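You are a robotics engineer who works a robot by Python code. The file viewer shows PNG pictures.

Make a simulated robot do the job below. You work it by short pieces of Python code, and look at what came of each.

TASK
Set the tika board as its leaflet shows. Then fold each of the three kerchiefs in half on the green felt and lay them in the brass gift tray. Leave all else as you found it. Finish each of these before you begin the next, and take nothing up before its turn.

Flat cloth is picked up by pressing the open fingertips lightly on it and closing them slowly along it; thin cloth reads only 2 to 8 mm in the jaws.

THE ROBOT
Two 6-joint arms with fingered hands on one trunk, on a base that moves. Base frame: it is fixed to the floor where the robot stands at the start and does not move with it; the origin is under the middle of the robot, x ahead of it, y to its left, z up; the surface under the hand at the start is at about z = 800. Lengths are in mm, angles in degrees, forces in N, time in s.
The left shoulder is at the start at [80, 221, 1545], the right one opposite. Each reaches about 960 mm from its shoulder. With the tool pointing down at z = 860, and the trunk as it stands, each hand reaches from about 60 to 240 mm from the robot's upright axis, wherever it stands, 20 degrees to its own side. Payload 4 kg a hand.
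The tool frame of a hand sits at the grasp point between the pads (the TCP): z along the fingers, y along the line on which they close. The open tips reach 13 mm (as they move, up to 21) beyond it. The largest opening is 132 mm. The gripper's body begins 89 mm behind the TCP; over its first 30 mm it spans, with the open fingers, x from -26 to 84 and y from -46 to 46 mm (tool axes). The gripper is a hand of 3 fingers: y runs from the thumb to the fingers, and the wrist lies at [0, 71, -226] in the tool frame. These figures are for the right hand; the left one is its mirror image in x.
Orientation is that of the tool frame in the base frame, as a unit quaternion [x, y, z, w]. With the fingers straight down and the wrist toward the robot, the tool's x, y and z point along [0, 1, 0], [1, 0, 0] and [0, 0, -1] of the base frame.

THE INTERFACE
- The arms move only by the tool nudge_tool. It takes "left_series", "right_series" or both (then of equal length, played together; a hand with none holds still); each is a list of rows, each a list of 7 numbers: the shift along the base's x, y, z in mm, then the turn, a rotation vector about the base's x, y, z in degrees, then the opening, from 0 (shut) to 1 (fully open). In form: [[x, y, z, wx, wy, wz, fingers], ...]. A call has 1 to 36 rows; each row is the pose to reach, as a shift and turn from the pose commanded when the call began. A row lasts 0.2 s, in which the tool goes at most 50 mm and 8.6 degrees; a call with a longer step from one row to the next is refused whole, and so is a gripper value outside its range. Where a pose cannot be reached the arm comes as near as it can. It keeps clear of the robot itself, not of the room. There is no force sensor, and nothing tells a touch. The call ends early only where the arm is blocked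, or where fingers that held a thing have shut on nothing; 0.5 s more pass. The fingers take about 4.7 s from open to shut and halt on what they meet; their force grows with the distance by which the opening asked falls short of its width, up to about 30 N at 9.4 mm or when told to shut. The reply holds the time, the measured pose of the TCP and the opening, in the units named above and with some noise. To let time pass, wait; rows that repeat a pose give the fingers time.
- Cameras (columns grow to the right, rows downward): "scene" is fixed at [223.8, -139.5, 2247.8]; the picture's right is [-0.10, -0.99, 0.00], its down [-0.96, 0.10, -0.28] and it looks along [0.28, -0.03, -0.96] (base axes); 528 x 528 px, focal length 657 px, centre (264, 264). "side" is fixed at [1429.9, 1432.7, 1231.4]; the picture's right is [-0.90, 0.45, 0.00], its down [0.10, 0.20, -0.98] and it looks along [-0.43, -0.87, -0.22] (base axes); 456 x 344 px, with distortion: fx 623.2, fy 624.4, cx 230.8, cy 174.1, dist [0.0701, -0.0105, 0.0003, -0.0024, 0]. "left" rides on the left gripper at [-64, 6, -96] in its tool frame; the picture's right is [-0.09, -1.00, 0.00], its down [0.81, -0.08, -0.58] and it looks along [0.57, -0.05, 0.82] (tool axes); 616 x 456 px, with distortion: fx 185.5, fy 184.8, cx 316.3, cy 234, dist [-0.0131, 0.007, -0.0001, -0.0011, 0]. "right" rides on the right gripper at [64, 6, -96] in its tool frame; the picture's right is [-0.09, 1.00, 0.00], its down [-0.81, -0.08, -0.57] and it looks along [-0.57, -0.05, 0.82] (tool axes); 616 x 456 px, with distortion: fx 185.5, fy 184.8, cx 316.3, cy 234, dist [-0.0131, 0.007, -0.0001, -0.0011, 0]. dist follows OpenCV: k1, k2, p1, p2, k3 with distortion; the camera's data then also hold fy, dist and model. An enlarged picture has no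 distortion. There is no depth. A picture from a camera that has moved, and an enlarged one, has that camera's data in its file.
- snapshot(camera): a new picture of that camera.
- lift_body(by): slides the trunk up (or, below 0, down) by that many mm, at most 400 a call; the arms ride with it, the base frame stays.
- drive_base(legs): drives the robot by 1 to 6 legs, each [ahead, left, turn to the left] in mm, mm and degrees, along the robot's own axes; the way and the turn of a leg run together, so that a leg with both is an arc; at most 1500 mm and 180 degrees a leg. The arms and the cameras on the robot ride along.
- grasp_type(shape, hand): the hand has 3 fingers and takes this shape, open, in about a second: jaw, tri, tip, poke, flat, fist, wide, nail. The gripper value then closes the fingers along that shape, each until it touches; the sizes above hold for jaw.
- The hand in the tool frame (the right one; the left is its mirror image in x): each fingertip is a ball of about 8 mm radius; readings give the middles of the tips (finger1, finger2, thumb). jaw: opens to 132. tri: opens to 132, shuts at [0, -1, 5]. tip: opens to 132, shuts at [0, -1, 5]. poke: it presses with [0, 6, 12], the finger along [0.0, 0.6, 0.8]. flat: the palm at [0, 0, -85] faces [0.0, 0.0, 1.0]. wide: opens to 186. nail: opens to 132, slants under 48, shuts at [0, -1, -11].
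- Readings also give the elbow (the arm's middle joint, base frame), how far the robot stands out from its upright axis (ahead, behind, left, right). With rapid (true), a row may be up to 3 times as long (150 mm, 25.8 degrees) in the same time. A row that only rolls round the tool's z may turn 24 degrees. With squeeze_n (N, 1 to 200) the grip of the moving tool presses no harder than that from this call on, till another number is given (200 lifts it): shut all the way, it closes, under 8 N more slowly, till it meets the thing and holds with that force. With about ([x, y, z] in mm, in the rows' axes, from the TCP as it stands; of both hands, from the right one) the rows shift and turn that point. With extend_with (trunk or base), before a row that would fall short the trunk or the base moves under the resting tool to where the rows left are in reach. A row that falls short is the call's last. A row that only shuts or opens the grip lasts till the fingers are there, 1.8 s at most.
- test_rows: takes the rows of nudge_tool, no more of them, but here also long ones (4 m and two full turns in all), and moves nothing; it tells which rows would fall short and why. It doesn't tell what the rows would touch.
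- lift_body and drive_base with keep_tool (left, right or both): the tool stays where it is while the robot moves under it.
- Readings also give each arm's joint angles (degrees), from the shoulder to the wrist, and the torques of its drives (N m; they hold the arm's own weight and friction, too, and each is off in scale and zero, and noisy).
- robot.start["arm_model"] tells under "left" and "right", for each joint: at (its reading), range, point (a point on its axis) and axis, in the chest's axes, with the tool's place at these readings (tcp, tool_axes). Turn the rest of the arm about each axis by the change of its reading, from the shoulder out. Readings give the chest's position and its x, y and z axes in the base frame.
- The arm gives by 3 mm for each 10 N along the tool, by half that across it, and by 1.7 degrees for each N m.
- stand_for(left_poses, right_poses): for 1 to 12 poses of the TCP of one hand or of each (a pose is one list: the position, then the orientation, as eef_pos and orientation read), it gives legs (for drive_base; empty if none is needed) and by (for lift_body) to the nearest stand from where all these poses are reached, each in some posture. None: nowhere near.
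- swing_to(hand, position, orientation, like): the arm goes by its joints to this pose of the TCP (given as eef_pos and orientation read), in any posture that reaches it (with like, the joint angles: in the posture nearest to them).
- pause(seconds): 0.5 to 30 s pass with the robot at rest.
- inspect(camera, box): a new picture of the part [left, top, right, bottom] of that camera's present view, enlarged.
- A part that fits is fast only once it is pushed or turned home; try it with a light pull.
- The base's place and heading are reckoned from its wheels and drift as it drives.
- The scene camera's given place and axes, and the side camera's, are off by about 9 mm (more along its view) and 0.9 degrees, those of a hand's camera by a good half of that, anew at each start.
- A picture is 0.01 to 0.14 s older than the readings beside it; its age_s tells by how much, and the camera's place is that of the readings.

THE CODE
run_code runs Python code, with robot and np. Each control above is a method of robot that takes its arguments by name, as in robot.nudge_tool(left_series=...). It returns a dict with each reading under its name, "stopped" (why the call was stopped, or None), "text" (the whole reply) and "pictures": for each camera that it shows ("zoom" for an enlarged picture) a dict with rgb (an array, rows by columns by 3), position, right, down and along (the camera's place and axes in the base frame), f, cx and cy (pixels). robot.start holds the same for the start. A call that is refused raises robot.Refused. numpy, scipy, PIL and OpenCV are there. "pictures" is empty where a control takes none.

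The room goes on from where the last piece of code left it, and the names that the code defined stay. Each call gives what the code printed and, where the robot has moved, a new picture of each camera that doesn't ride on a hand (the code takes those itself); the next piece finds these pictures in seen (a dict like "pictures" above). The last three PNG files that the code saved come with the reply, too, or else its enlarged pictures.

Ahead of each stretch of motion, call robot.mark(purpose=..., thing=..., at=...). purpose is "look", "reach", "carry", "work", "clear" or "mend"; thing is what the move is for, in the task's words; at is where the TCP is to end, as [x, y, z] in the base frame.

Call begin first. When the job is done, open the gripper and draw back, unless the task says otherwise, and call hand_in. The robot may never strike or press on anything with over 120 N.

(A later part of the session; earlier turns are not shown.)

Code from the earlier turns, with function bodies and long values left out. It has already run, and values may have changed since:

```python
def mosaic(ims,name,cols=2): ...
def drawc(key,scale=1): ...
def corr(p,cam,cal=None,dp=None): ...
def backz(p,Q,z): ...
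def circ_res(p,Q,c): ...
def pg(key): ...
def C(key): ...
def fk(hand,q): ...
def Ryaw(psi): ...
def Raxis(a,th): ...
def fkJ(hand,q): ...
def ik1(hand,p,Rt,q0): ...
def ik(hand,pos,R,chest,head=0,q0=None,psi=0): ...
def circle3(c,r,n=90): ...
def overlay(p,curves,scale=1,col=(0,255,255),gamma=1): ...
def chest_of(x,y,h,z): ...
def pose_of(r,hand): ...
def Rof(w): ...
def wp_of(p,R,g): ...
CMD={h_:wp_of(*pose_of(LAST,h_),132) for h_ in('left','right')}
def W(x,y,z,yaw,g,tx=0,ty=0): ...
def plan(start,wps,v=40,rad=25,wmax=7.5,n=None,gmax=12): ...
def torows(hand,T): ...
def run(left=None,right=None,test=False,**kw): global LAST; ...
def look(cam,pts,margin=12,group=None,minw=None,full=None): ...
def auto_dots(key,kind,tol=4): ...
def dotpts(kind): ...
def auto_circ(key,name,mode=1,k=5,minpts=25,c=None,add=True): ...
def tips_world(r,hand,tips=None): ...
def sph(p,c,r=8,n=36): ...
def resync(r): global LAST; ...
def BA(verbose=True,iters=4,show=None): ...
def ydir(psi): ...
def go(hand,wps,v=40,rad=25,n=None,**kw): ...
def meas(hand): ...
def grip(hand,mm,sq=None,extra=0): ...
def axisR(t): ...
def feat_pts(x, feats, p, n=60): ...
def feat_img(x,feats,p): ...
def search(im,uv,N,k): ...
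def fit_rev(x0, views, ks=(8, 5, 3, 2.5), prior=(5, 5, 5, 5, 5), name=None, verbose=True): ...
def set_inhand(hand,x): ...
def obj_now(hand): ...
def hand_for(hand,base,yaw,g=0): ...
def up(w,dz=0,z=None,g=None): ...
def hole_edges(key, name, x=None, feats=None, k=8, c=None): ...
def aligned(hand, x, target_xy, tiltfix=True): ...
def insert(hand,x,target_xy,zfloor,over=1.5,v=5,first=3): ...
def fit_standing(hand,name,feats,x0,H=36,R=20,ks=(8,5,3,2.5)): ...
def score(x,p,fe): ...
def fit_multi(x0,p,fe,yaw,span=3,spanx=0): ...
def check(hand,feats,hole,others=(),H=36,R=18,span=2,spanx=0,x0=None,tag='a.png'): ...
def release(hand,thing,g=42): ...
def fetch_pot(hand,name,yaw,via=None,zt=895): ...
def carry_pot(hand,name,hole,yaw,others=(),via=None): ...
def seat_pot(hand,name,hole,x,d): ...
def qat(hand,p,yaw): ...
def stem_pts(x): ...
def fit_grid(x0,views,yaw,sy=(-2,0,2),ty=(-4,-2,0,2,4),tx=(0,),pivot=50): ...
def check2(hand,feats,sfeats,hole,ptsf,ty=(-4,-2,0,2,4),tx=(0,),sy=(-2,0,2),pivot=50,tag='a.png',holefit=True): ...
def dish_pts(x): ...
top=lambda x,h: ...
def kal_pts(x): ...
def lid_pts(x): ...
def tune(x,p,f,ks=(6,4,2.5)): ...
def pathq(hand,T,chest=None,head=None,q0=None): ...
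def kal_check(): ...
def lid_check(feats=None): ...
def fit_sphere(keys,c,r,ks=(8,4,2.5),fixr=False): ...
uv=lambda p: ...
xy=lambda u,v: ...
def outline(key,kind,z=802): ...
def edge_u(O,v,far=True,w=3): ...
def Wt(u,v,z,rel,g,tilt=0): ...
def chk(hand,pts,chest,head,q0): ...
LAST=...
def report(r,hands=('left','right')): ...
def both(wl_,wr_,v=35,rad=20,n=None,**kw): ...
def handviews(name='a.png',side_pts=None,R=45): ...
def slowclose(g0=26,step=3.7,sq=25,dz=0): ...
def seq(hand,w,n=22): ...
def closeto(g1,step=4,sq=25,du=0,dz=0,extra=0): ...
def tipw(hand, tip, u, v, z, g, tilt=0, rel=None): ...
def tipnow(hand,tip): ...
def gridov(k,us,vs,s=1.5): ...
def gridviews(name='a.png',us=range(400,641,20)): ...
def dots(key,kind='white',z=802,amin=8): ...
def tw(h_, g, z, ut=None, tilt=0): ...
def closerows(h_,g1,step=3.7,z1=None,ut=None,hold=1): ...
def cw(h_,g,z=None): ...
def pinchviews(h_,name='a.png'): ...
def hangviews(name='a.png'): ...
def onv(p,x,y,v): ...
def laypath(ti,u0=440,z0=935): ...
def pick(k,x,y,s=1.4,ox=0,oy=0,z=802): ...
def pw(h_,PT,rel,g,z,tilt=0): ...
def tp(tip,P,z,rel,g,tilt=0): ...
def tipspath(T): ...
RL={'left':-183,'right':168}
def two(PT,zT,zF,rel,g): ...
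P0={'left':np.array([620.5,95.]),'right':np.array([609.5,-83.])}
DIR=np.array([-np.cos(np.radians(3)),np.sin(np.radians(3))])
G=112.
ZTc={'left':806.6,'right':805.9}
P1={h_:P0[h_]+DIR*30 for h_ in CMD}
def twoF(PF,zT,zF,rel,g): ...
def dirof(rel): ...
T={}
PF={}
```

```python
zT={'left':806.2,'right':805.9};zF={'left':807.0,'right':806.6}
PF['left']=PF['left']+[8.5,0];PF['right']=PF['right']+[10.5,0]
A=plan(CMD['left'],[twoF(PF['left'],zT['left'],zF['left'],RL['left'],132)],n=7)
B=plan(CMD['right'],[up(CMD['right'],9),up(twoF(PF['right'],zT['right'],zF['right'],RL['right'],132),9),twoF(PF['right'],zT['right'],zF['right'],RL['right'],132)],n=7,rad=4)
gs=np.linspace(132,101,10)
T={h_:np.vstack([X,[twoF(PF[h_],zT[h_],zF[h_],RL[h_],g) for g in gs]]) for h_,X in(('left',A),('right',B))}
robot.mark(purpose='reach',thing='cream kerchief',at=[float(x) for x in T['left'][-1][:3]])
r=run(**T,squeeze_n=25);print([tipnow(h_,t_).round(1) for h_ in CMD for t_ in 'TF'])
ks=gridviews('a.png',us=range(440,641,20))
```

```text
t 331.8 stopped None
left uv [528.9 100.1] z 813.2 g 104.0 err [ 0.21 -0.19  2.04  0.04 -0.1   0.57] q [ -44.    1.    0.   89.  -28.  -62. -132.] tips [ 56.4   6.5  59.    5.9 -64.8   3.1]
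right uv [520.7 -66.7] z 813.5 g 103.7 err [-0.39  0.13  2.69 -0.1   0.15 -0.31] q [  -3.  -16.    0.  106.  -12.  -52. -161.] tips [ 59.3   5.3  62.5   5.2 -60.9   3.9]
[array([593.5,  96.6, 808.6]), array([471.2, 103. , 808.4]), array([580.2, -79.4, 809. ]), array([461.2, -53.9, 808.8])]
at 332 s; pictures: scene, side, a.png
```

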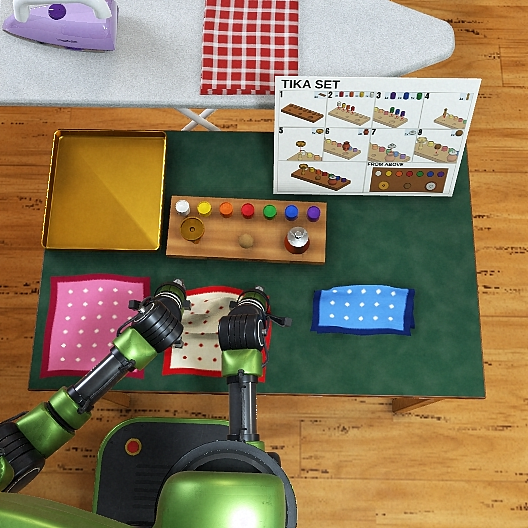

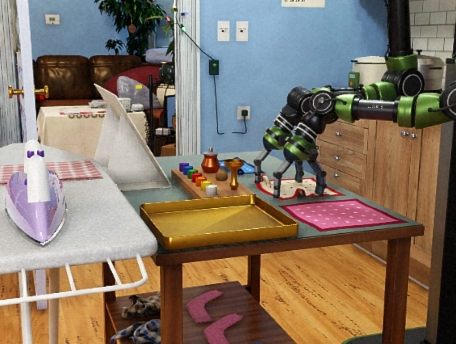

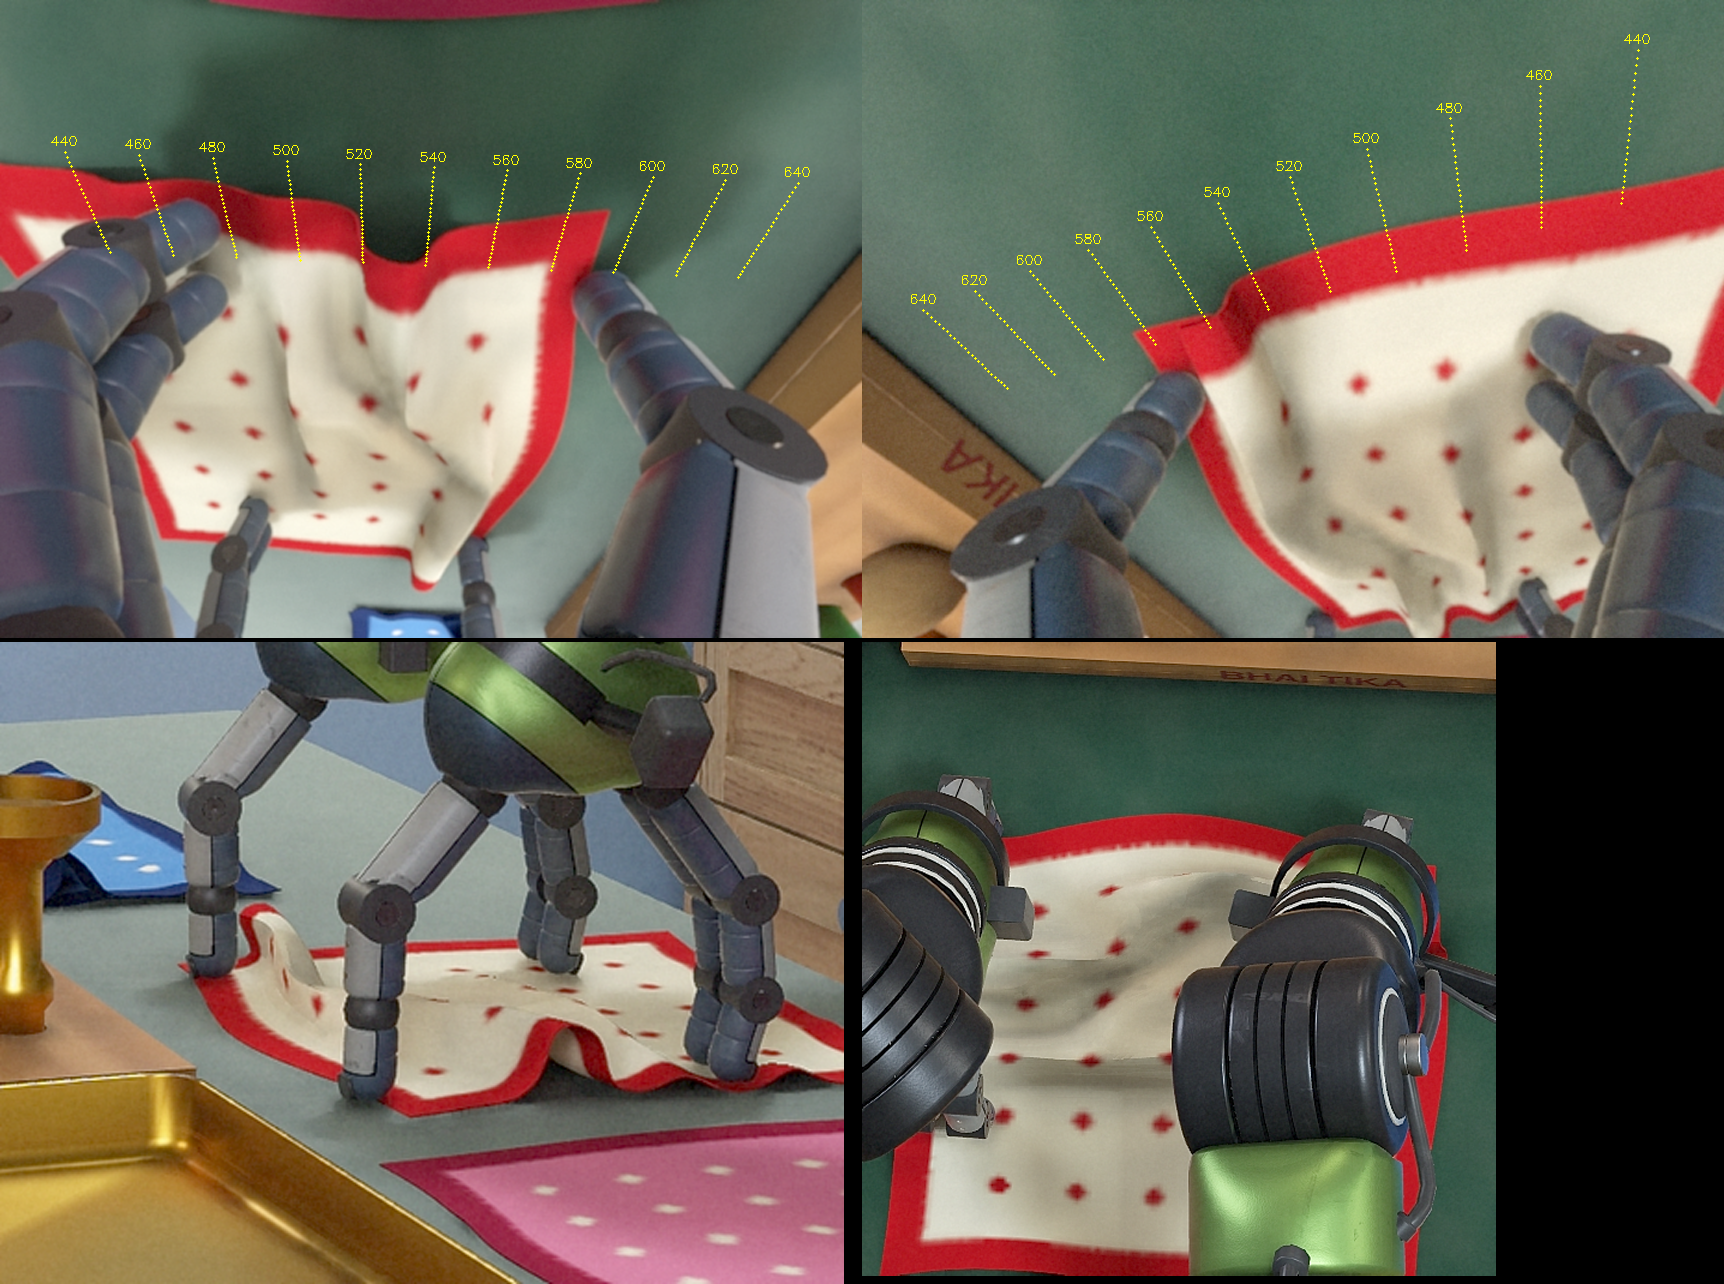

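```python
print(LAST['time_s'])
def zc(g): return np.interp(g,[0,66,85,112,132],[810.2,810.1,809.7,808.9,808.7])   # tip-centre height at contact
def sweep(h_,PT0,PT1,g0,g1,rel,gfoot,step=4.2,press=1.3,hover=5,off=0):
    n=int(round((g0-g1)/step));rows=[]
    for i in range(1,n+1):
        g=g0+(g1-g0)*i/n;P=np.array(PT0)+(np.array(PT1)-PT0)*min(1,1.3*i/n)
        hv=np.interp(g,[gfoot,gfoot+22,g0-9,g0],[-press,hover,hover,0]) if g0-9>gfoot+22 else np.interp(g,[gfoot,g0],[-press,hover])
        rows.append(two(P,zc(g)-press-off,zc(g)+hv-off,rel,g))
    return np.array(rows)
B=sweep('right',np.array([580.,-79.4]),np.array([571.,-78.5]),101,17,RL['right'],34,off=.4)
RL['left']=-173
a=plan(CMD['left'],[up(CMD['left'],12),two([579,97],819,829,RL['left'],132),two([579,97],806.2,817,RL['left'],132)],n=9,rad=5,gmax=6)
b=plan(a[-1],[two([613,95],806.2,817,RL['left'],132)],n=11)
A=np.vstack([a,b]);print(len(A),len(B),pathq('left',A),pathq('right',B));print(tipspath(B).round(1)[::3])
r=run(left=A,right=B,test=True)
```

```text
331.8
20 20 {'err': np.float64(0.0), 'margin': array([ 60.,  68.,  57., 134.,  43.,  40.])} {'err': np.float64(0.0), 'margin': array([104.,  52.,  42., 153.,  57.,   7.])}
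[[468.2 -55.7 811.3 579.4 -79.3 807.7]
 [478.9 -58.2 814.3 577.7 -79.2 808. ]
 [489.5 -60.6 814.6 575.9 -79.  808.3]
 [500.1 -63.1 814.7 574.2 -78.8 808.4]
 [510.5 -65.5 812.  572.4 -78.6 808.4]
 [521.3 -67.9 808.4 571.  -78.5 808.4]
 [533.6 -70.6 808.5 571.  -78.5 808.5]]
20 every row is in reach
left fingertips at the last pose, as now bent (base frame): [[488.0, 34.0, 815.0], [486.0, 10.0, 815.0], [611.0, 23.0, 808.0]]
right fingertips at the last pose, as now bent (base frame): [[481.0, -131.0, 810.0], [486.0, -108.0, 811.0], [599.0, -158.0, 808.0]]
at 332 s; pictures: scene, side
```

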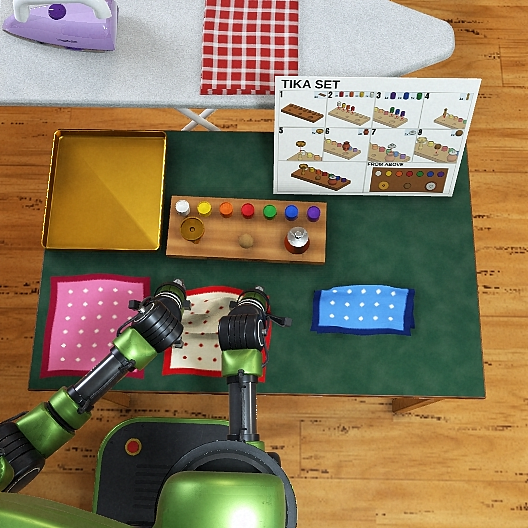

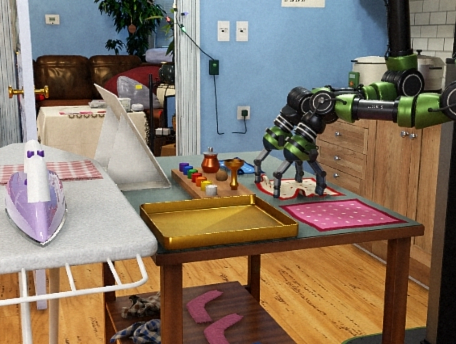

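```python
robot.mark(purpose='reach',thing='cream kerchief',at=[float(x) for x in B[-1][:3]])
r=run(left=a,right=B,squeeze_n=25);print([tipnow(h_,t_).round(1) for h_ in CMD for t_ in 'TF'])
pinchviews('right')
```

```text
t 336.5 stopped None
left uv [505.1  87.8] z 818.6 g 131.6 err [-0.02 -0.1   2.42  0.02 -0.15 -0.29] q [ -47.    2.    0.   89.  -30.  -72. -121.] tips [ 74.    5.2  73.2   5.3 -75.1   3.5]
right uv [553.6 -74.6] z 813.3 g 12.2 err [-0.37  0.31  0.26 -0.26  0.03  0.2 ] q [  -2.  -11.    0.  102.  -10.  -54. -164.] tips [ 8.8  2.8  9.1  3.3 -7.9  0.7]
[array([579.1,  97.3, 809.6]), array([431.9,  78.6, 818.8]), array([561.2, -76.7, 812.4]), array([544.8, -72.7, 810.5])]
at 337 s; pictures: scene, side, a.png
```

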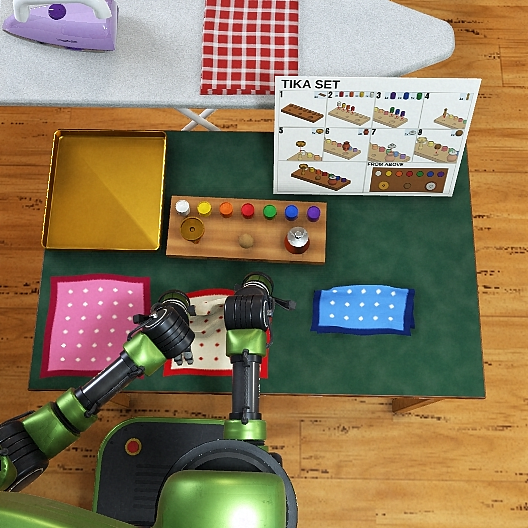

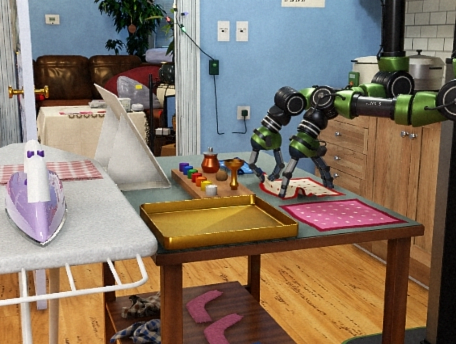

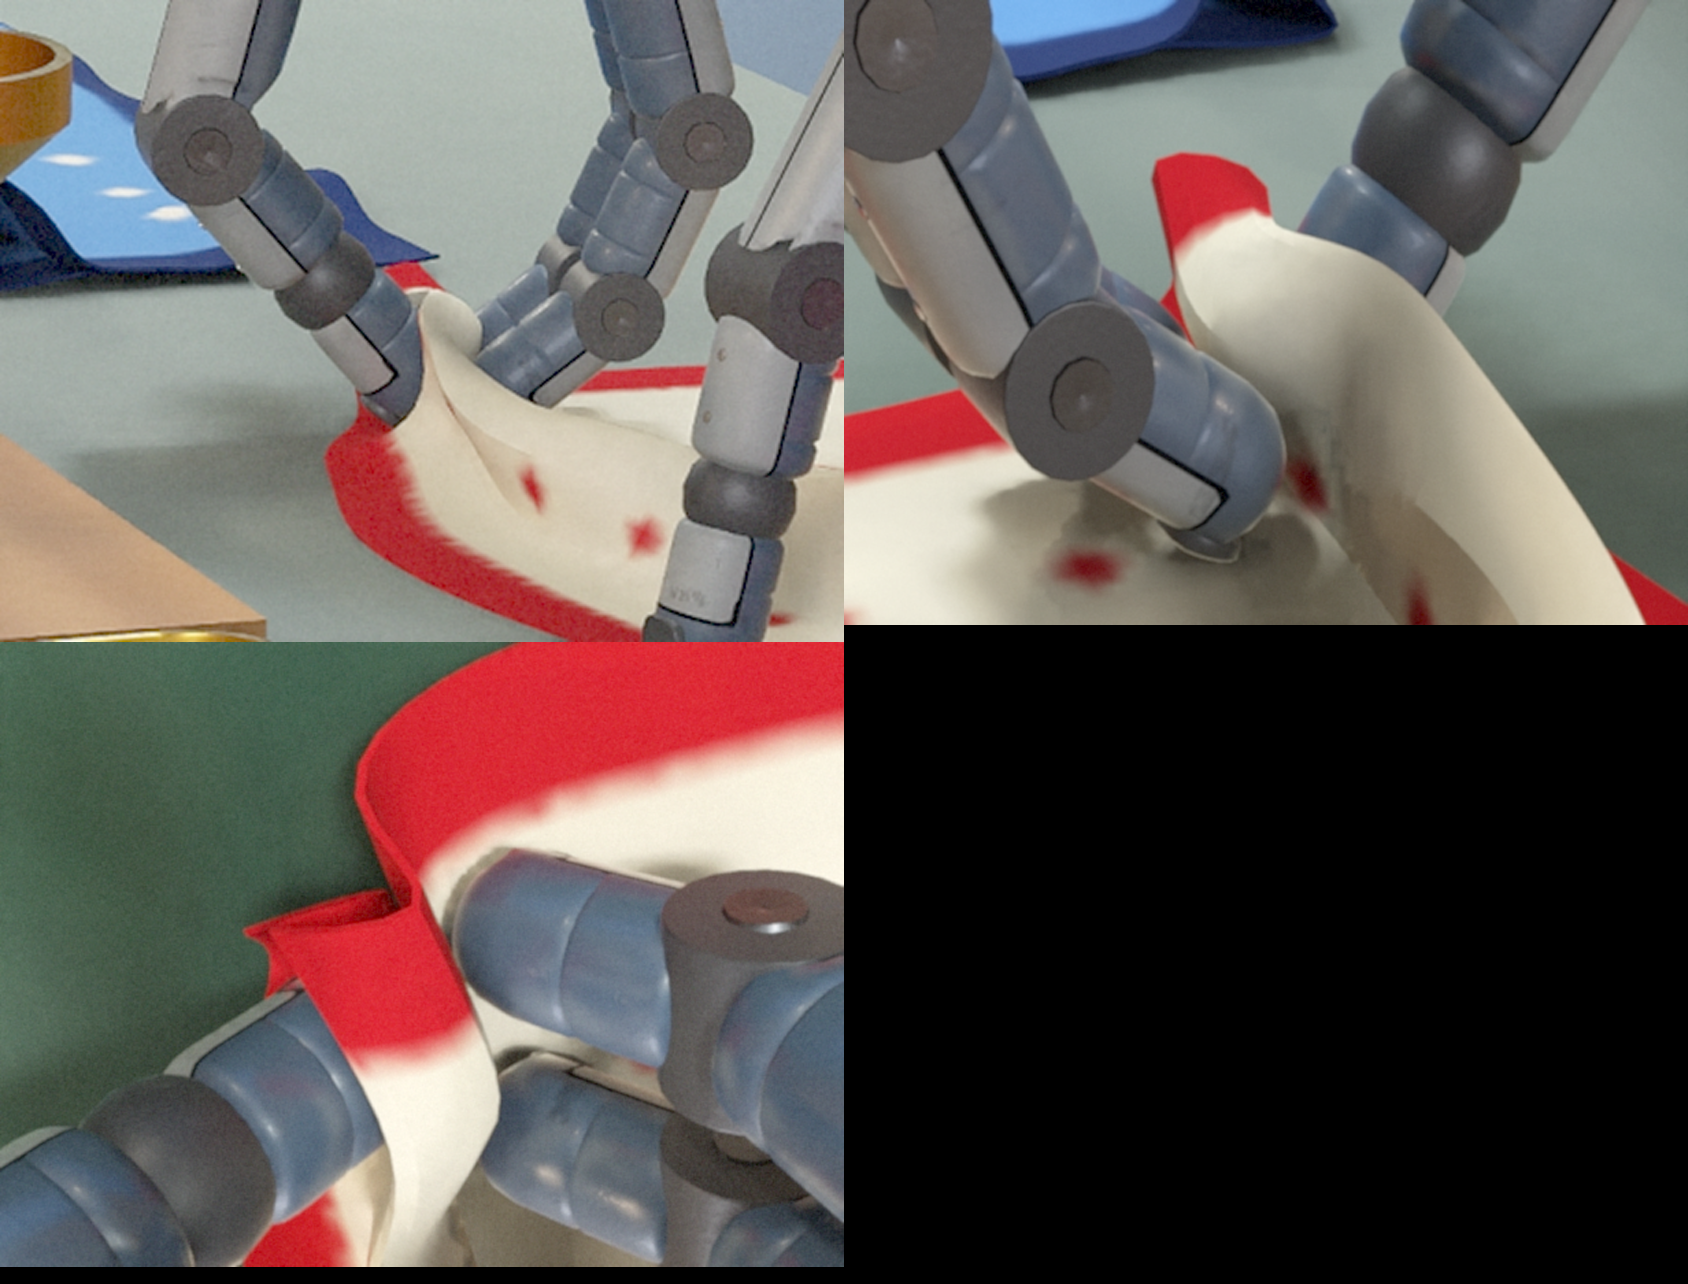

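```python
c=CMD['right'].copy();c[4:6]=0
r=run(right=np.array([up(c,g=12),up(c,g=8),up(c,g=4),up(c,g=0),up(c,g=0)]),squeeze_n=10)
robot.mark(purpose='mend',thing='cream kerchief',at=[float(x) for x in b[-1][:3]])
Bq=plan(CMD['right'],[Wt(572,-77,845,RL['right'],0)],n=len(b))
r=run(left=b,right=Bq)
print([tipnow(h_,t_).round(1) for h_ in CMD for t_ in 'TF'])
ks=gridviews('a.png',us=range(440,641,20))
```

```text
t 338.7 stopped None
right uv [553.2 -74.3] z 814.0 g 4.1 err [-0.67  0.71  0.96  0.15  0.21  0.29] q [  -2.  -12.    0.  102.  -10.  -52. -163.] tips [ 7.6  4.   6.1  4.2 -5.3  1.6]
t 341.3 stopped None
left uv [538.2  85.6] z 817.1 g 131.2 err [-0.95 -0.24  0.92 -0.06  0.01 -0.13] q [ -44.    6.    0.   84.  -29.  -69. -123.] tips [ 74.    5.2  73.2   5.3 -73.3   4. ]
right uv [571.4 -77.5] z 845.5 g 2.2 err [-0.61 -0.39  0.5   0.15  0.21  0.29] q [  -1.   -9.    0.  105.   -9.  -57. -165.] tips [ 7.6  4.   6.1  4.2 -5.3  1.6]
[array([610.4,  94.5, 807.5]), array([465. ,  76.5, 817.5]), array([576.6, -78.4, 843.9]), array([564.8, -75.8, 841.4])]
at 341 s; pictures: scene, side, a.png
```

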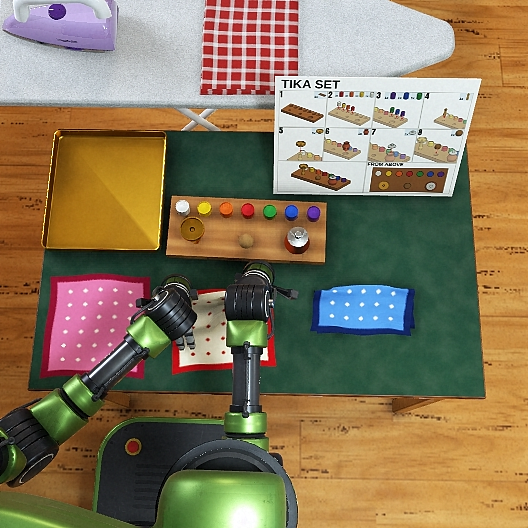

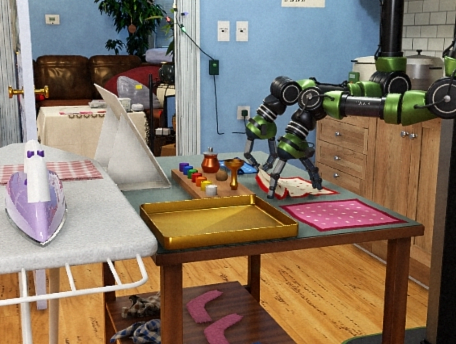

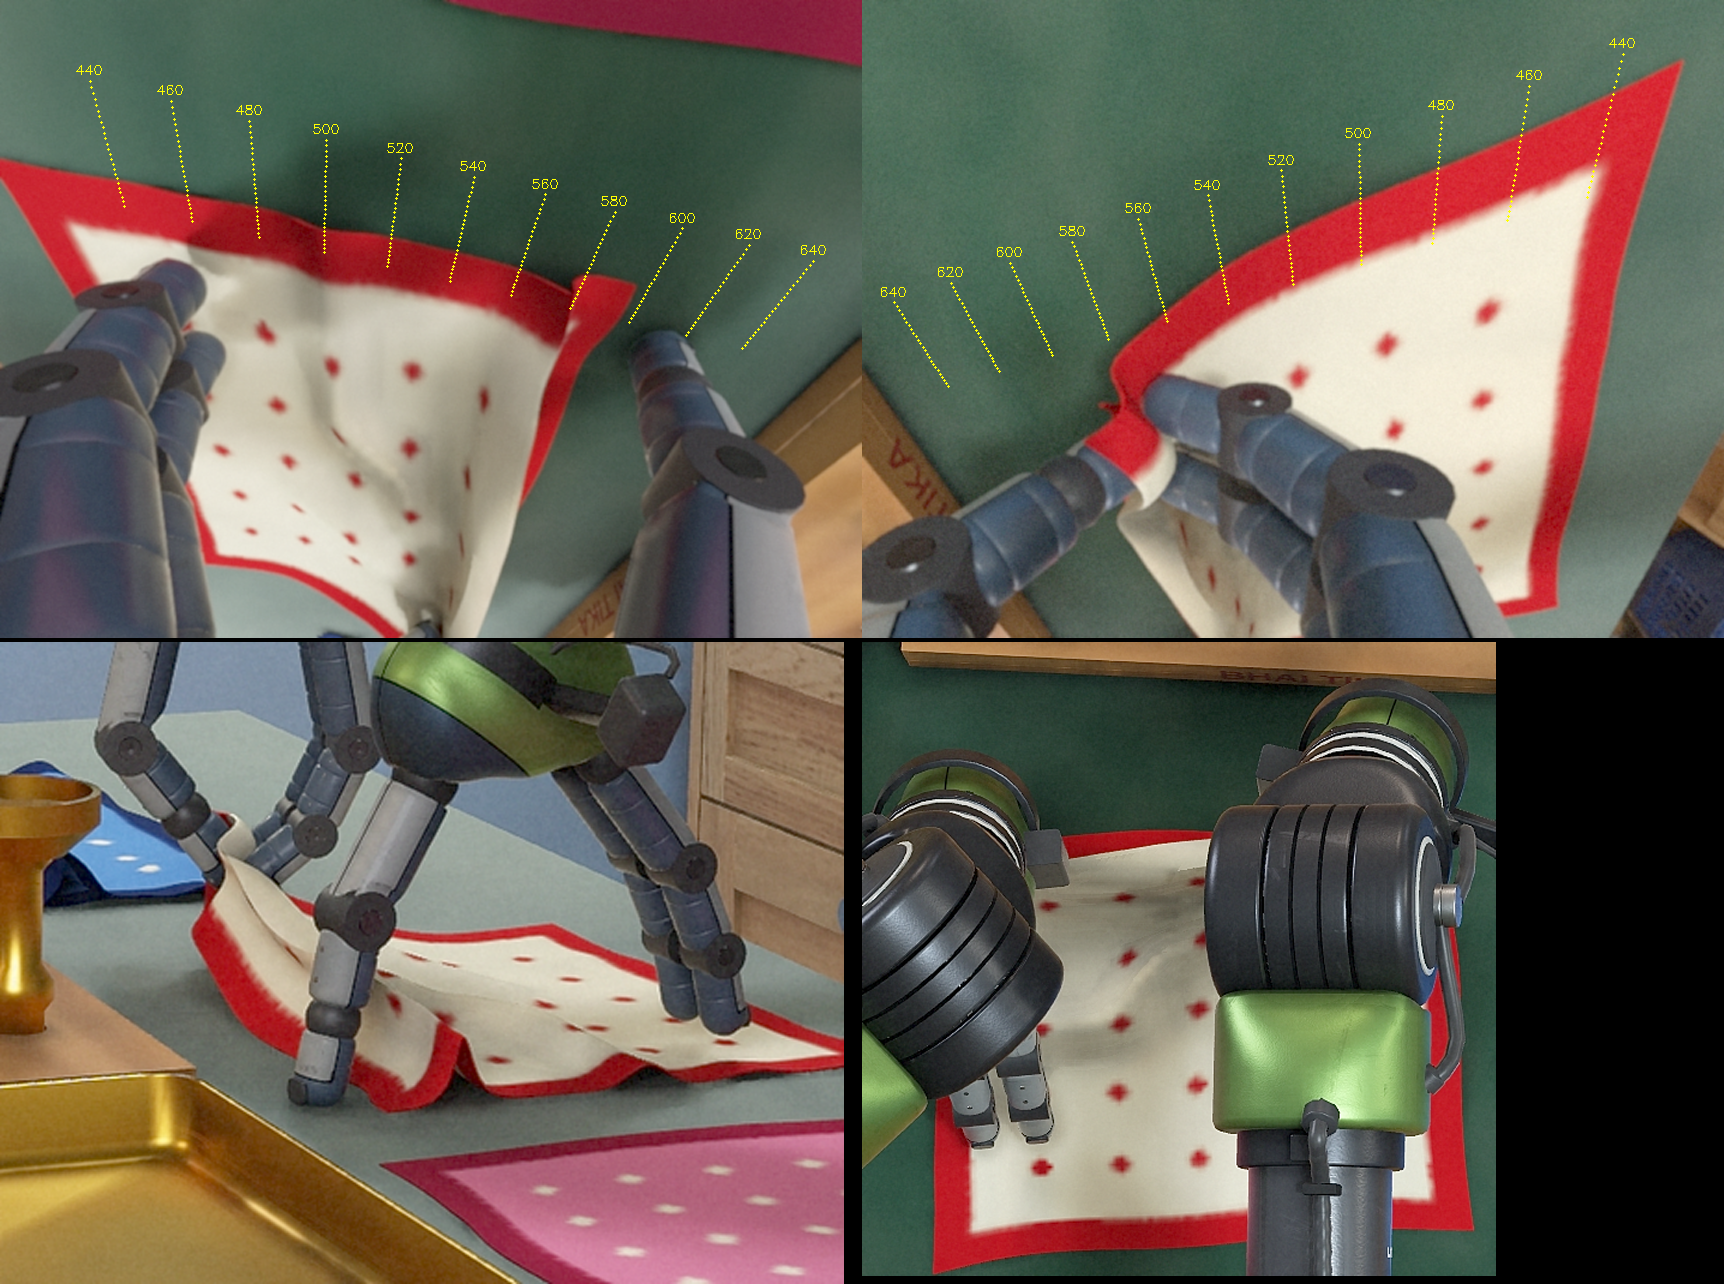

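```python
print('corner',pick(ks[0],636,284),'hem',pick(ks[0],590,350),pick(ks[0],556,430),'side',pick(ks[0],450,248),pick(ks[0],250,205))
p=C(ks[2])
for n,(x,y) in(('corner',(386,1112)),('far foot',(425,1097)),('crest',(447,1020)),('near foot',(490,1090))):
    print(n,onv(p,x/1.85,(y-642)/1.85,110))
k=look('left',np.array([[*xy(u,v),z] for u in(530,610) for v in(120,60) for z in(800,828)]),2)
k2=look('side',np.array([[*xy(u,v),z] for u in(530,610) for v in(120,60) for z in(800,835)]),1,minw=50)
k3=look('right',np.array([[*xy(u,v),z] for u in(530,610) for v in(120,40) for z in(800,835)]),1,minw=70)
mosaic([gridov(k,range(530,611,10),(125,112),1.37),overlay(C(k2),[],1.85,gamma=.6),overlay(C(k3),[],1.37,gamma=.7)[::-1]],'a.png')
```

```text
corner [595.8 114.3] hem [592.7  89. ] [596.   50.4] side [537.9 112. ] [478.2 110.8]
corner [594.5 110.  801.1]
far foot [580.9 110.  805. ]
crest [573.9 110.  830.1]
near foot [558.  110.  805.5]
at 341 s; pictures: a.png
```

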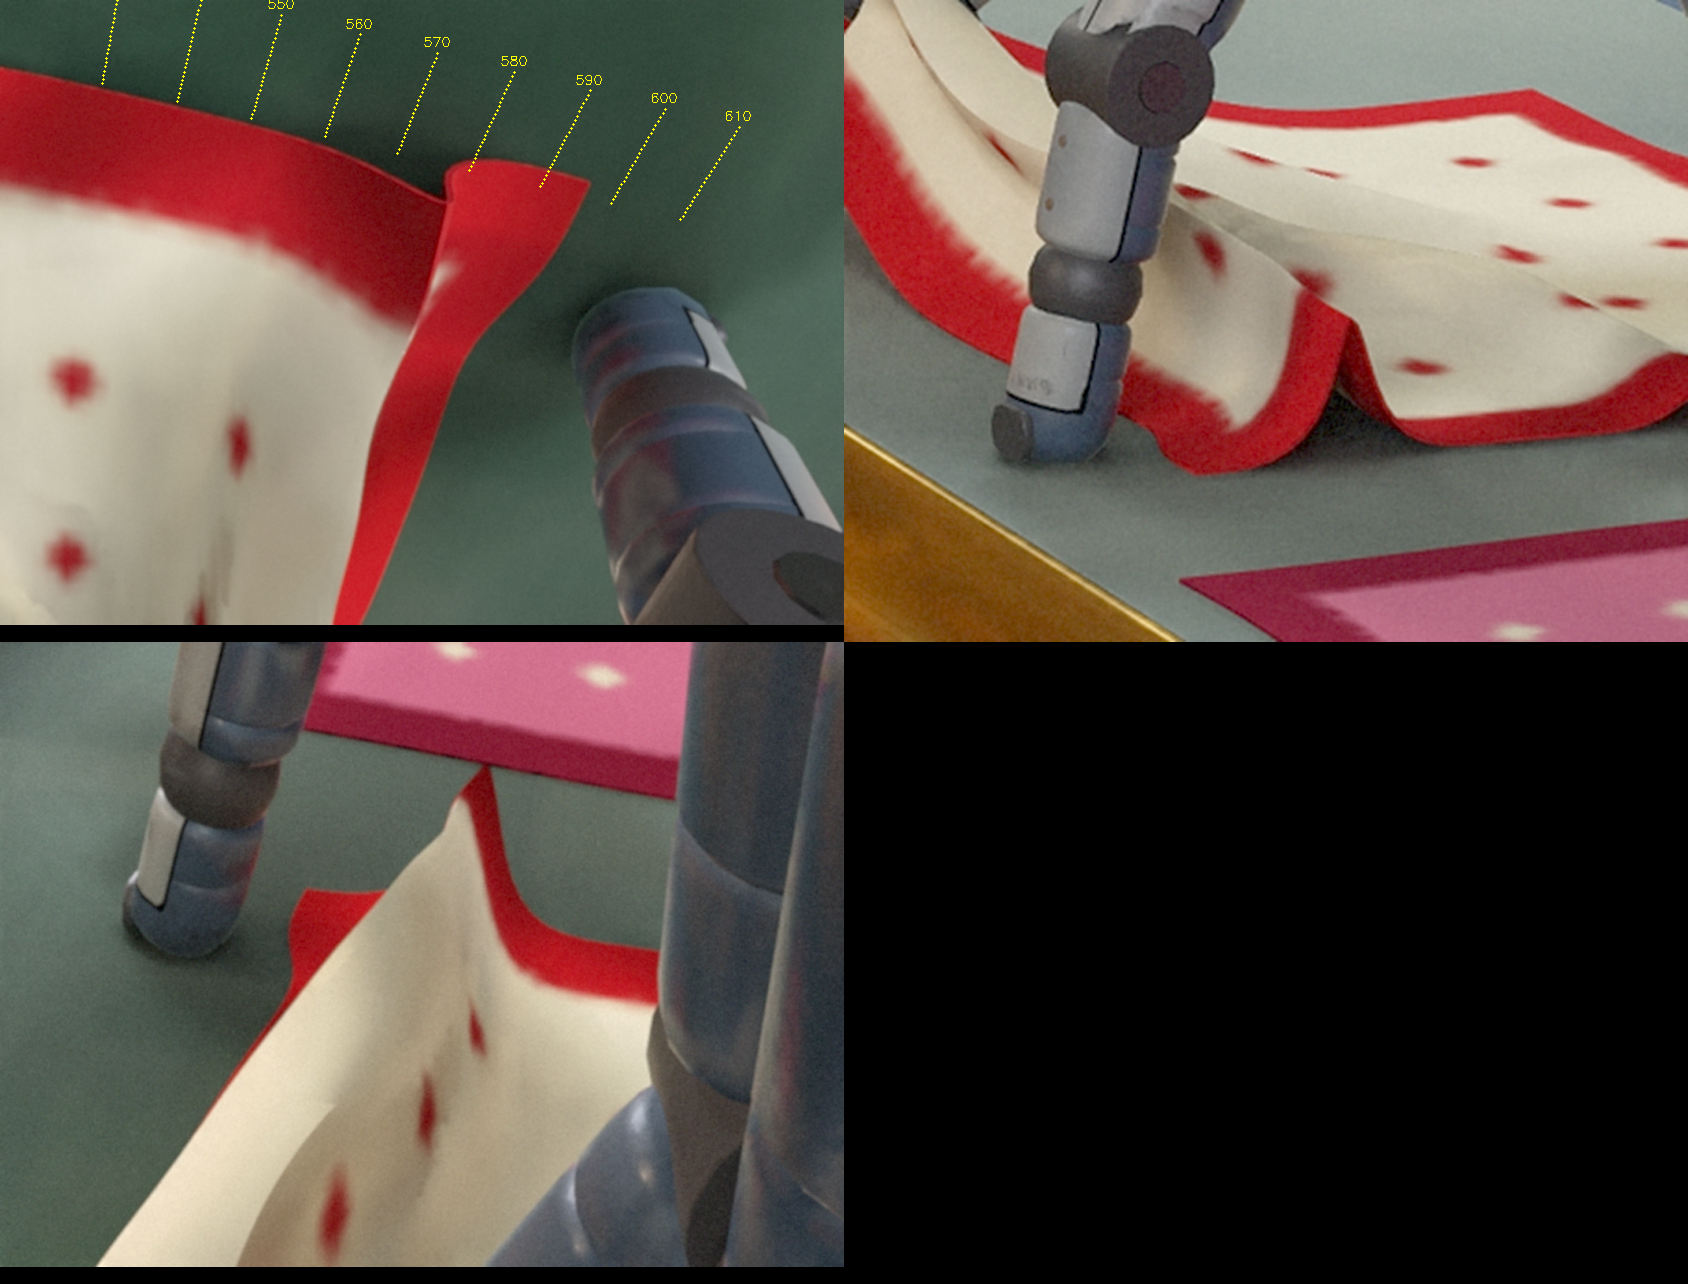

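```python
RL['left']=-181
n=24;rows=[]
for i in range(1,n+1):
    g=132+(16-132)*i/n;s=i/n
    P=np.array([611,94.5])+(np.array([588.5,89])-[611,94.5])*s
    rel=-173+(RL['left']+173)*min(1,1.5*s)
    rows.append(two(P,np.interp(s,[0,.1,.7,1],[807,812,812,810.6]),np.interp(g,[16,32,50,110,132],[810.2,812,822,822,817]),rel,g))
A=np.array(rows);print(tipspath(A).round(0)[::3],pathq('left',A))
robot.mark(purpose='reach',thing='cream kerchief',at=[float(x) for x in A[-1][:3]])
r=run(left=A,squeeze_n=10);print([tipnow('left',t_).round(1) for t_ in 'TF'])
pinchviews('left')
```

```text
[[467.  78. 818. 610.  94. 809.]
 [478.  82. 821. 607.  94. 812.]
 [490.  86. 822. 604.  93. 812.]
 [502.  89. 822. 602.  92. 812.]
 [513.  91. 822. 599.  92. 812.]
 [525.  92. 822. 596.  91. 812.]
 [536.  91. 817. 593.  90. 812.]
 [548.  90. 811. 590.  89. 811.]] {'err': np.float64(0.0), 'margin': array([ 63.,  72.,  63., 135.,  46.,  34.])}
t 346.8 stopped None
left uv [570.5  89. ] z 814.9 g 16.5 err [-1.08 -0.2  -0.06  0.16  0.06  0.51] q [ -41.    8.    0.   82.  -28.  -61. -132.] tips [11.9  2.9 12.   2.7 -8.6  0.9]
[array([579.1,  88.5, 813.8]), array([558.5,  88.8, 812.4])]
at 347 s; pictures: scene, side, a.png
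```

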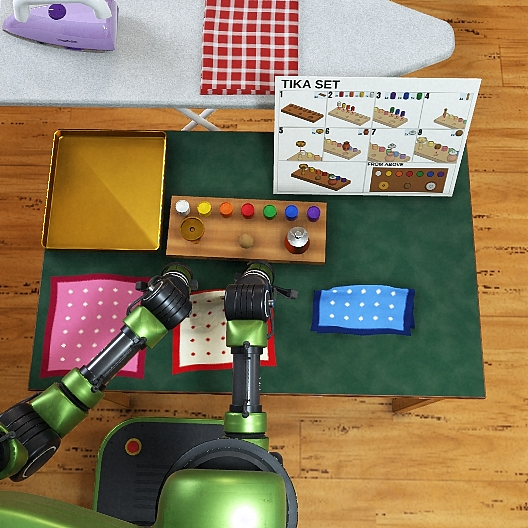

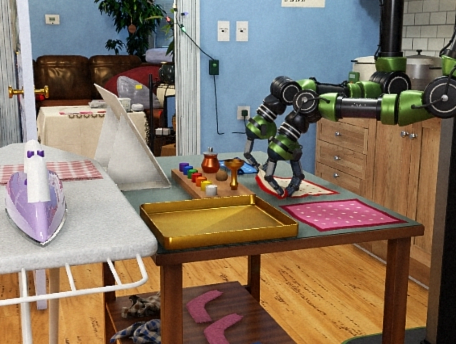

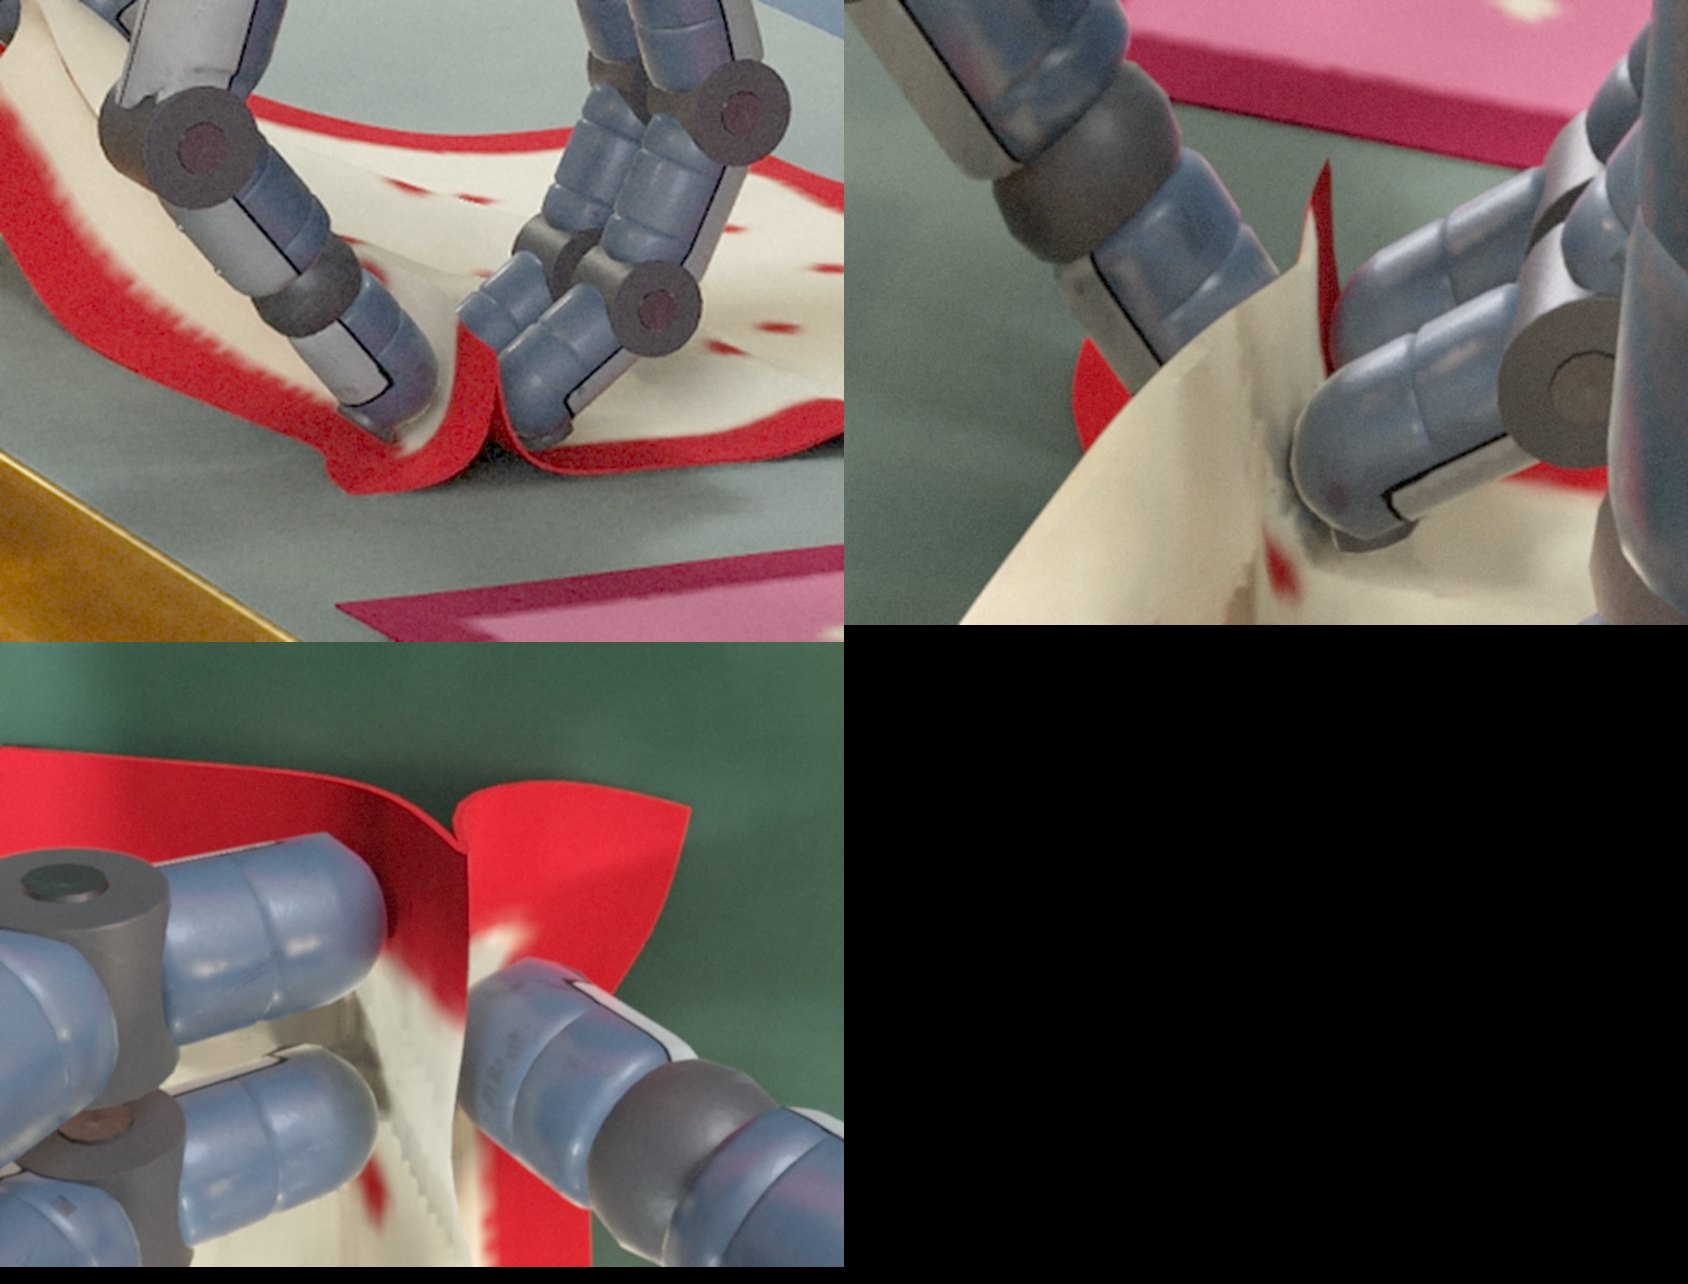

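```python
c=CMD['left'].copy();c[4:6]=0;c[2]=814.5
r=run(left=np.array([up(c,g=12),up(c,g=8),up(c,g=4),up(c,g=0),up(c,g=0)]),squeeze_n=10)
wl=[Wt(562,89,850,-181,0,4),Wt(525,89,872,-180,0,10)];wr=[Wt(566,-79,858,170,0,4),Wt(532,-82,872,171,0,10)]
Tl,Tr=both(wl,wr,v=10,rad=25);print(len(Tl),pathq('left',Tl),pathq('right',Tr))
robot.mark(purpose='work',thing='cream kerchief',at=[float(x) for x in Wt(468,89,823,-180,0)[:3]])
r=run(left=Tl,right=Tr)
VB={'left':89,'right':-82}
ks=gridviews('a.png',us=range(380,581,20))
```

```text
t 348.6 stopped None
left uv [571.5  89.5] z 814.8 g 8.3 err [-0.08  0.2   0.3   0.16  0.19  0.47] q [ -41.    7.    0.   82.  -29.  -61. -131.] tips [ 8.   4.   9.   2.4 -7.1  0.9]
11 {'err': np.float64(0.0), 'margin': array([ 57.,  64.,  48., 124.,  48.,  41.])} {'err': np.float64(0.0), 'margin': array([106.,  45.,  31., 154.,  58.,   3.])}
t 351.2 stopped None
left uv [525.3  89.2] z 872.1 g 7.3 err [ 0.3   0.16  0.1   0.11 -0.18  0.58] q [ -50.   -2.    0.  100.  -40.  -67. -124.] tips [ 8.   4.   7.2  4.2 -7.1  0.9]
right uv [532.1 -81.7] z 872.8 g 2.2 err [0.1  0.31 0.8  0.04 0.51 0.36] q [   1.  -21.    0.  117.   -6.  -47. -169.] tips [ 7.6  4.   6.1  4.2 -5.3  1.6]
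at 351 s; pictures: scene, side, a.png
```

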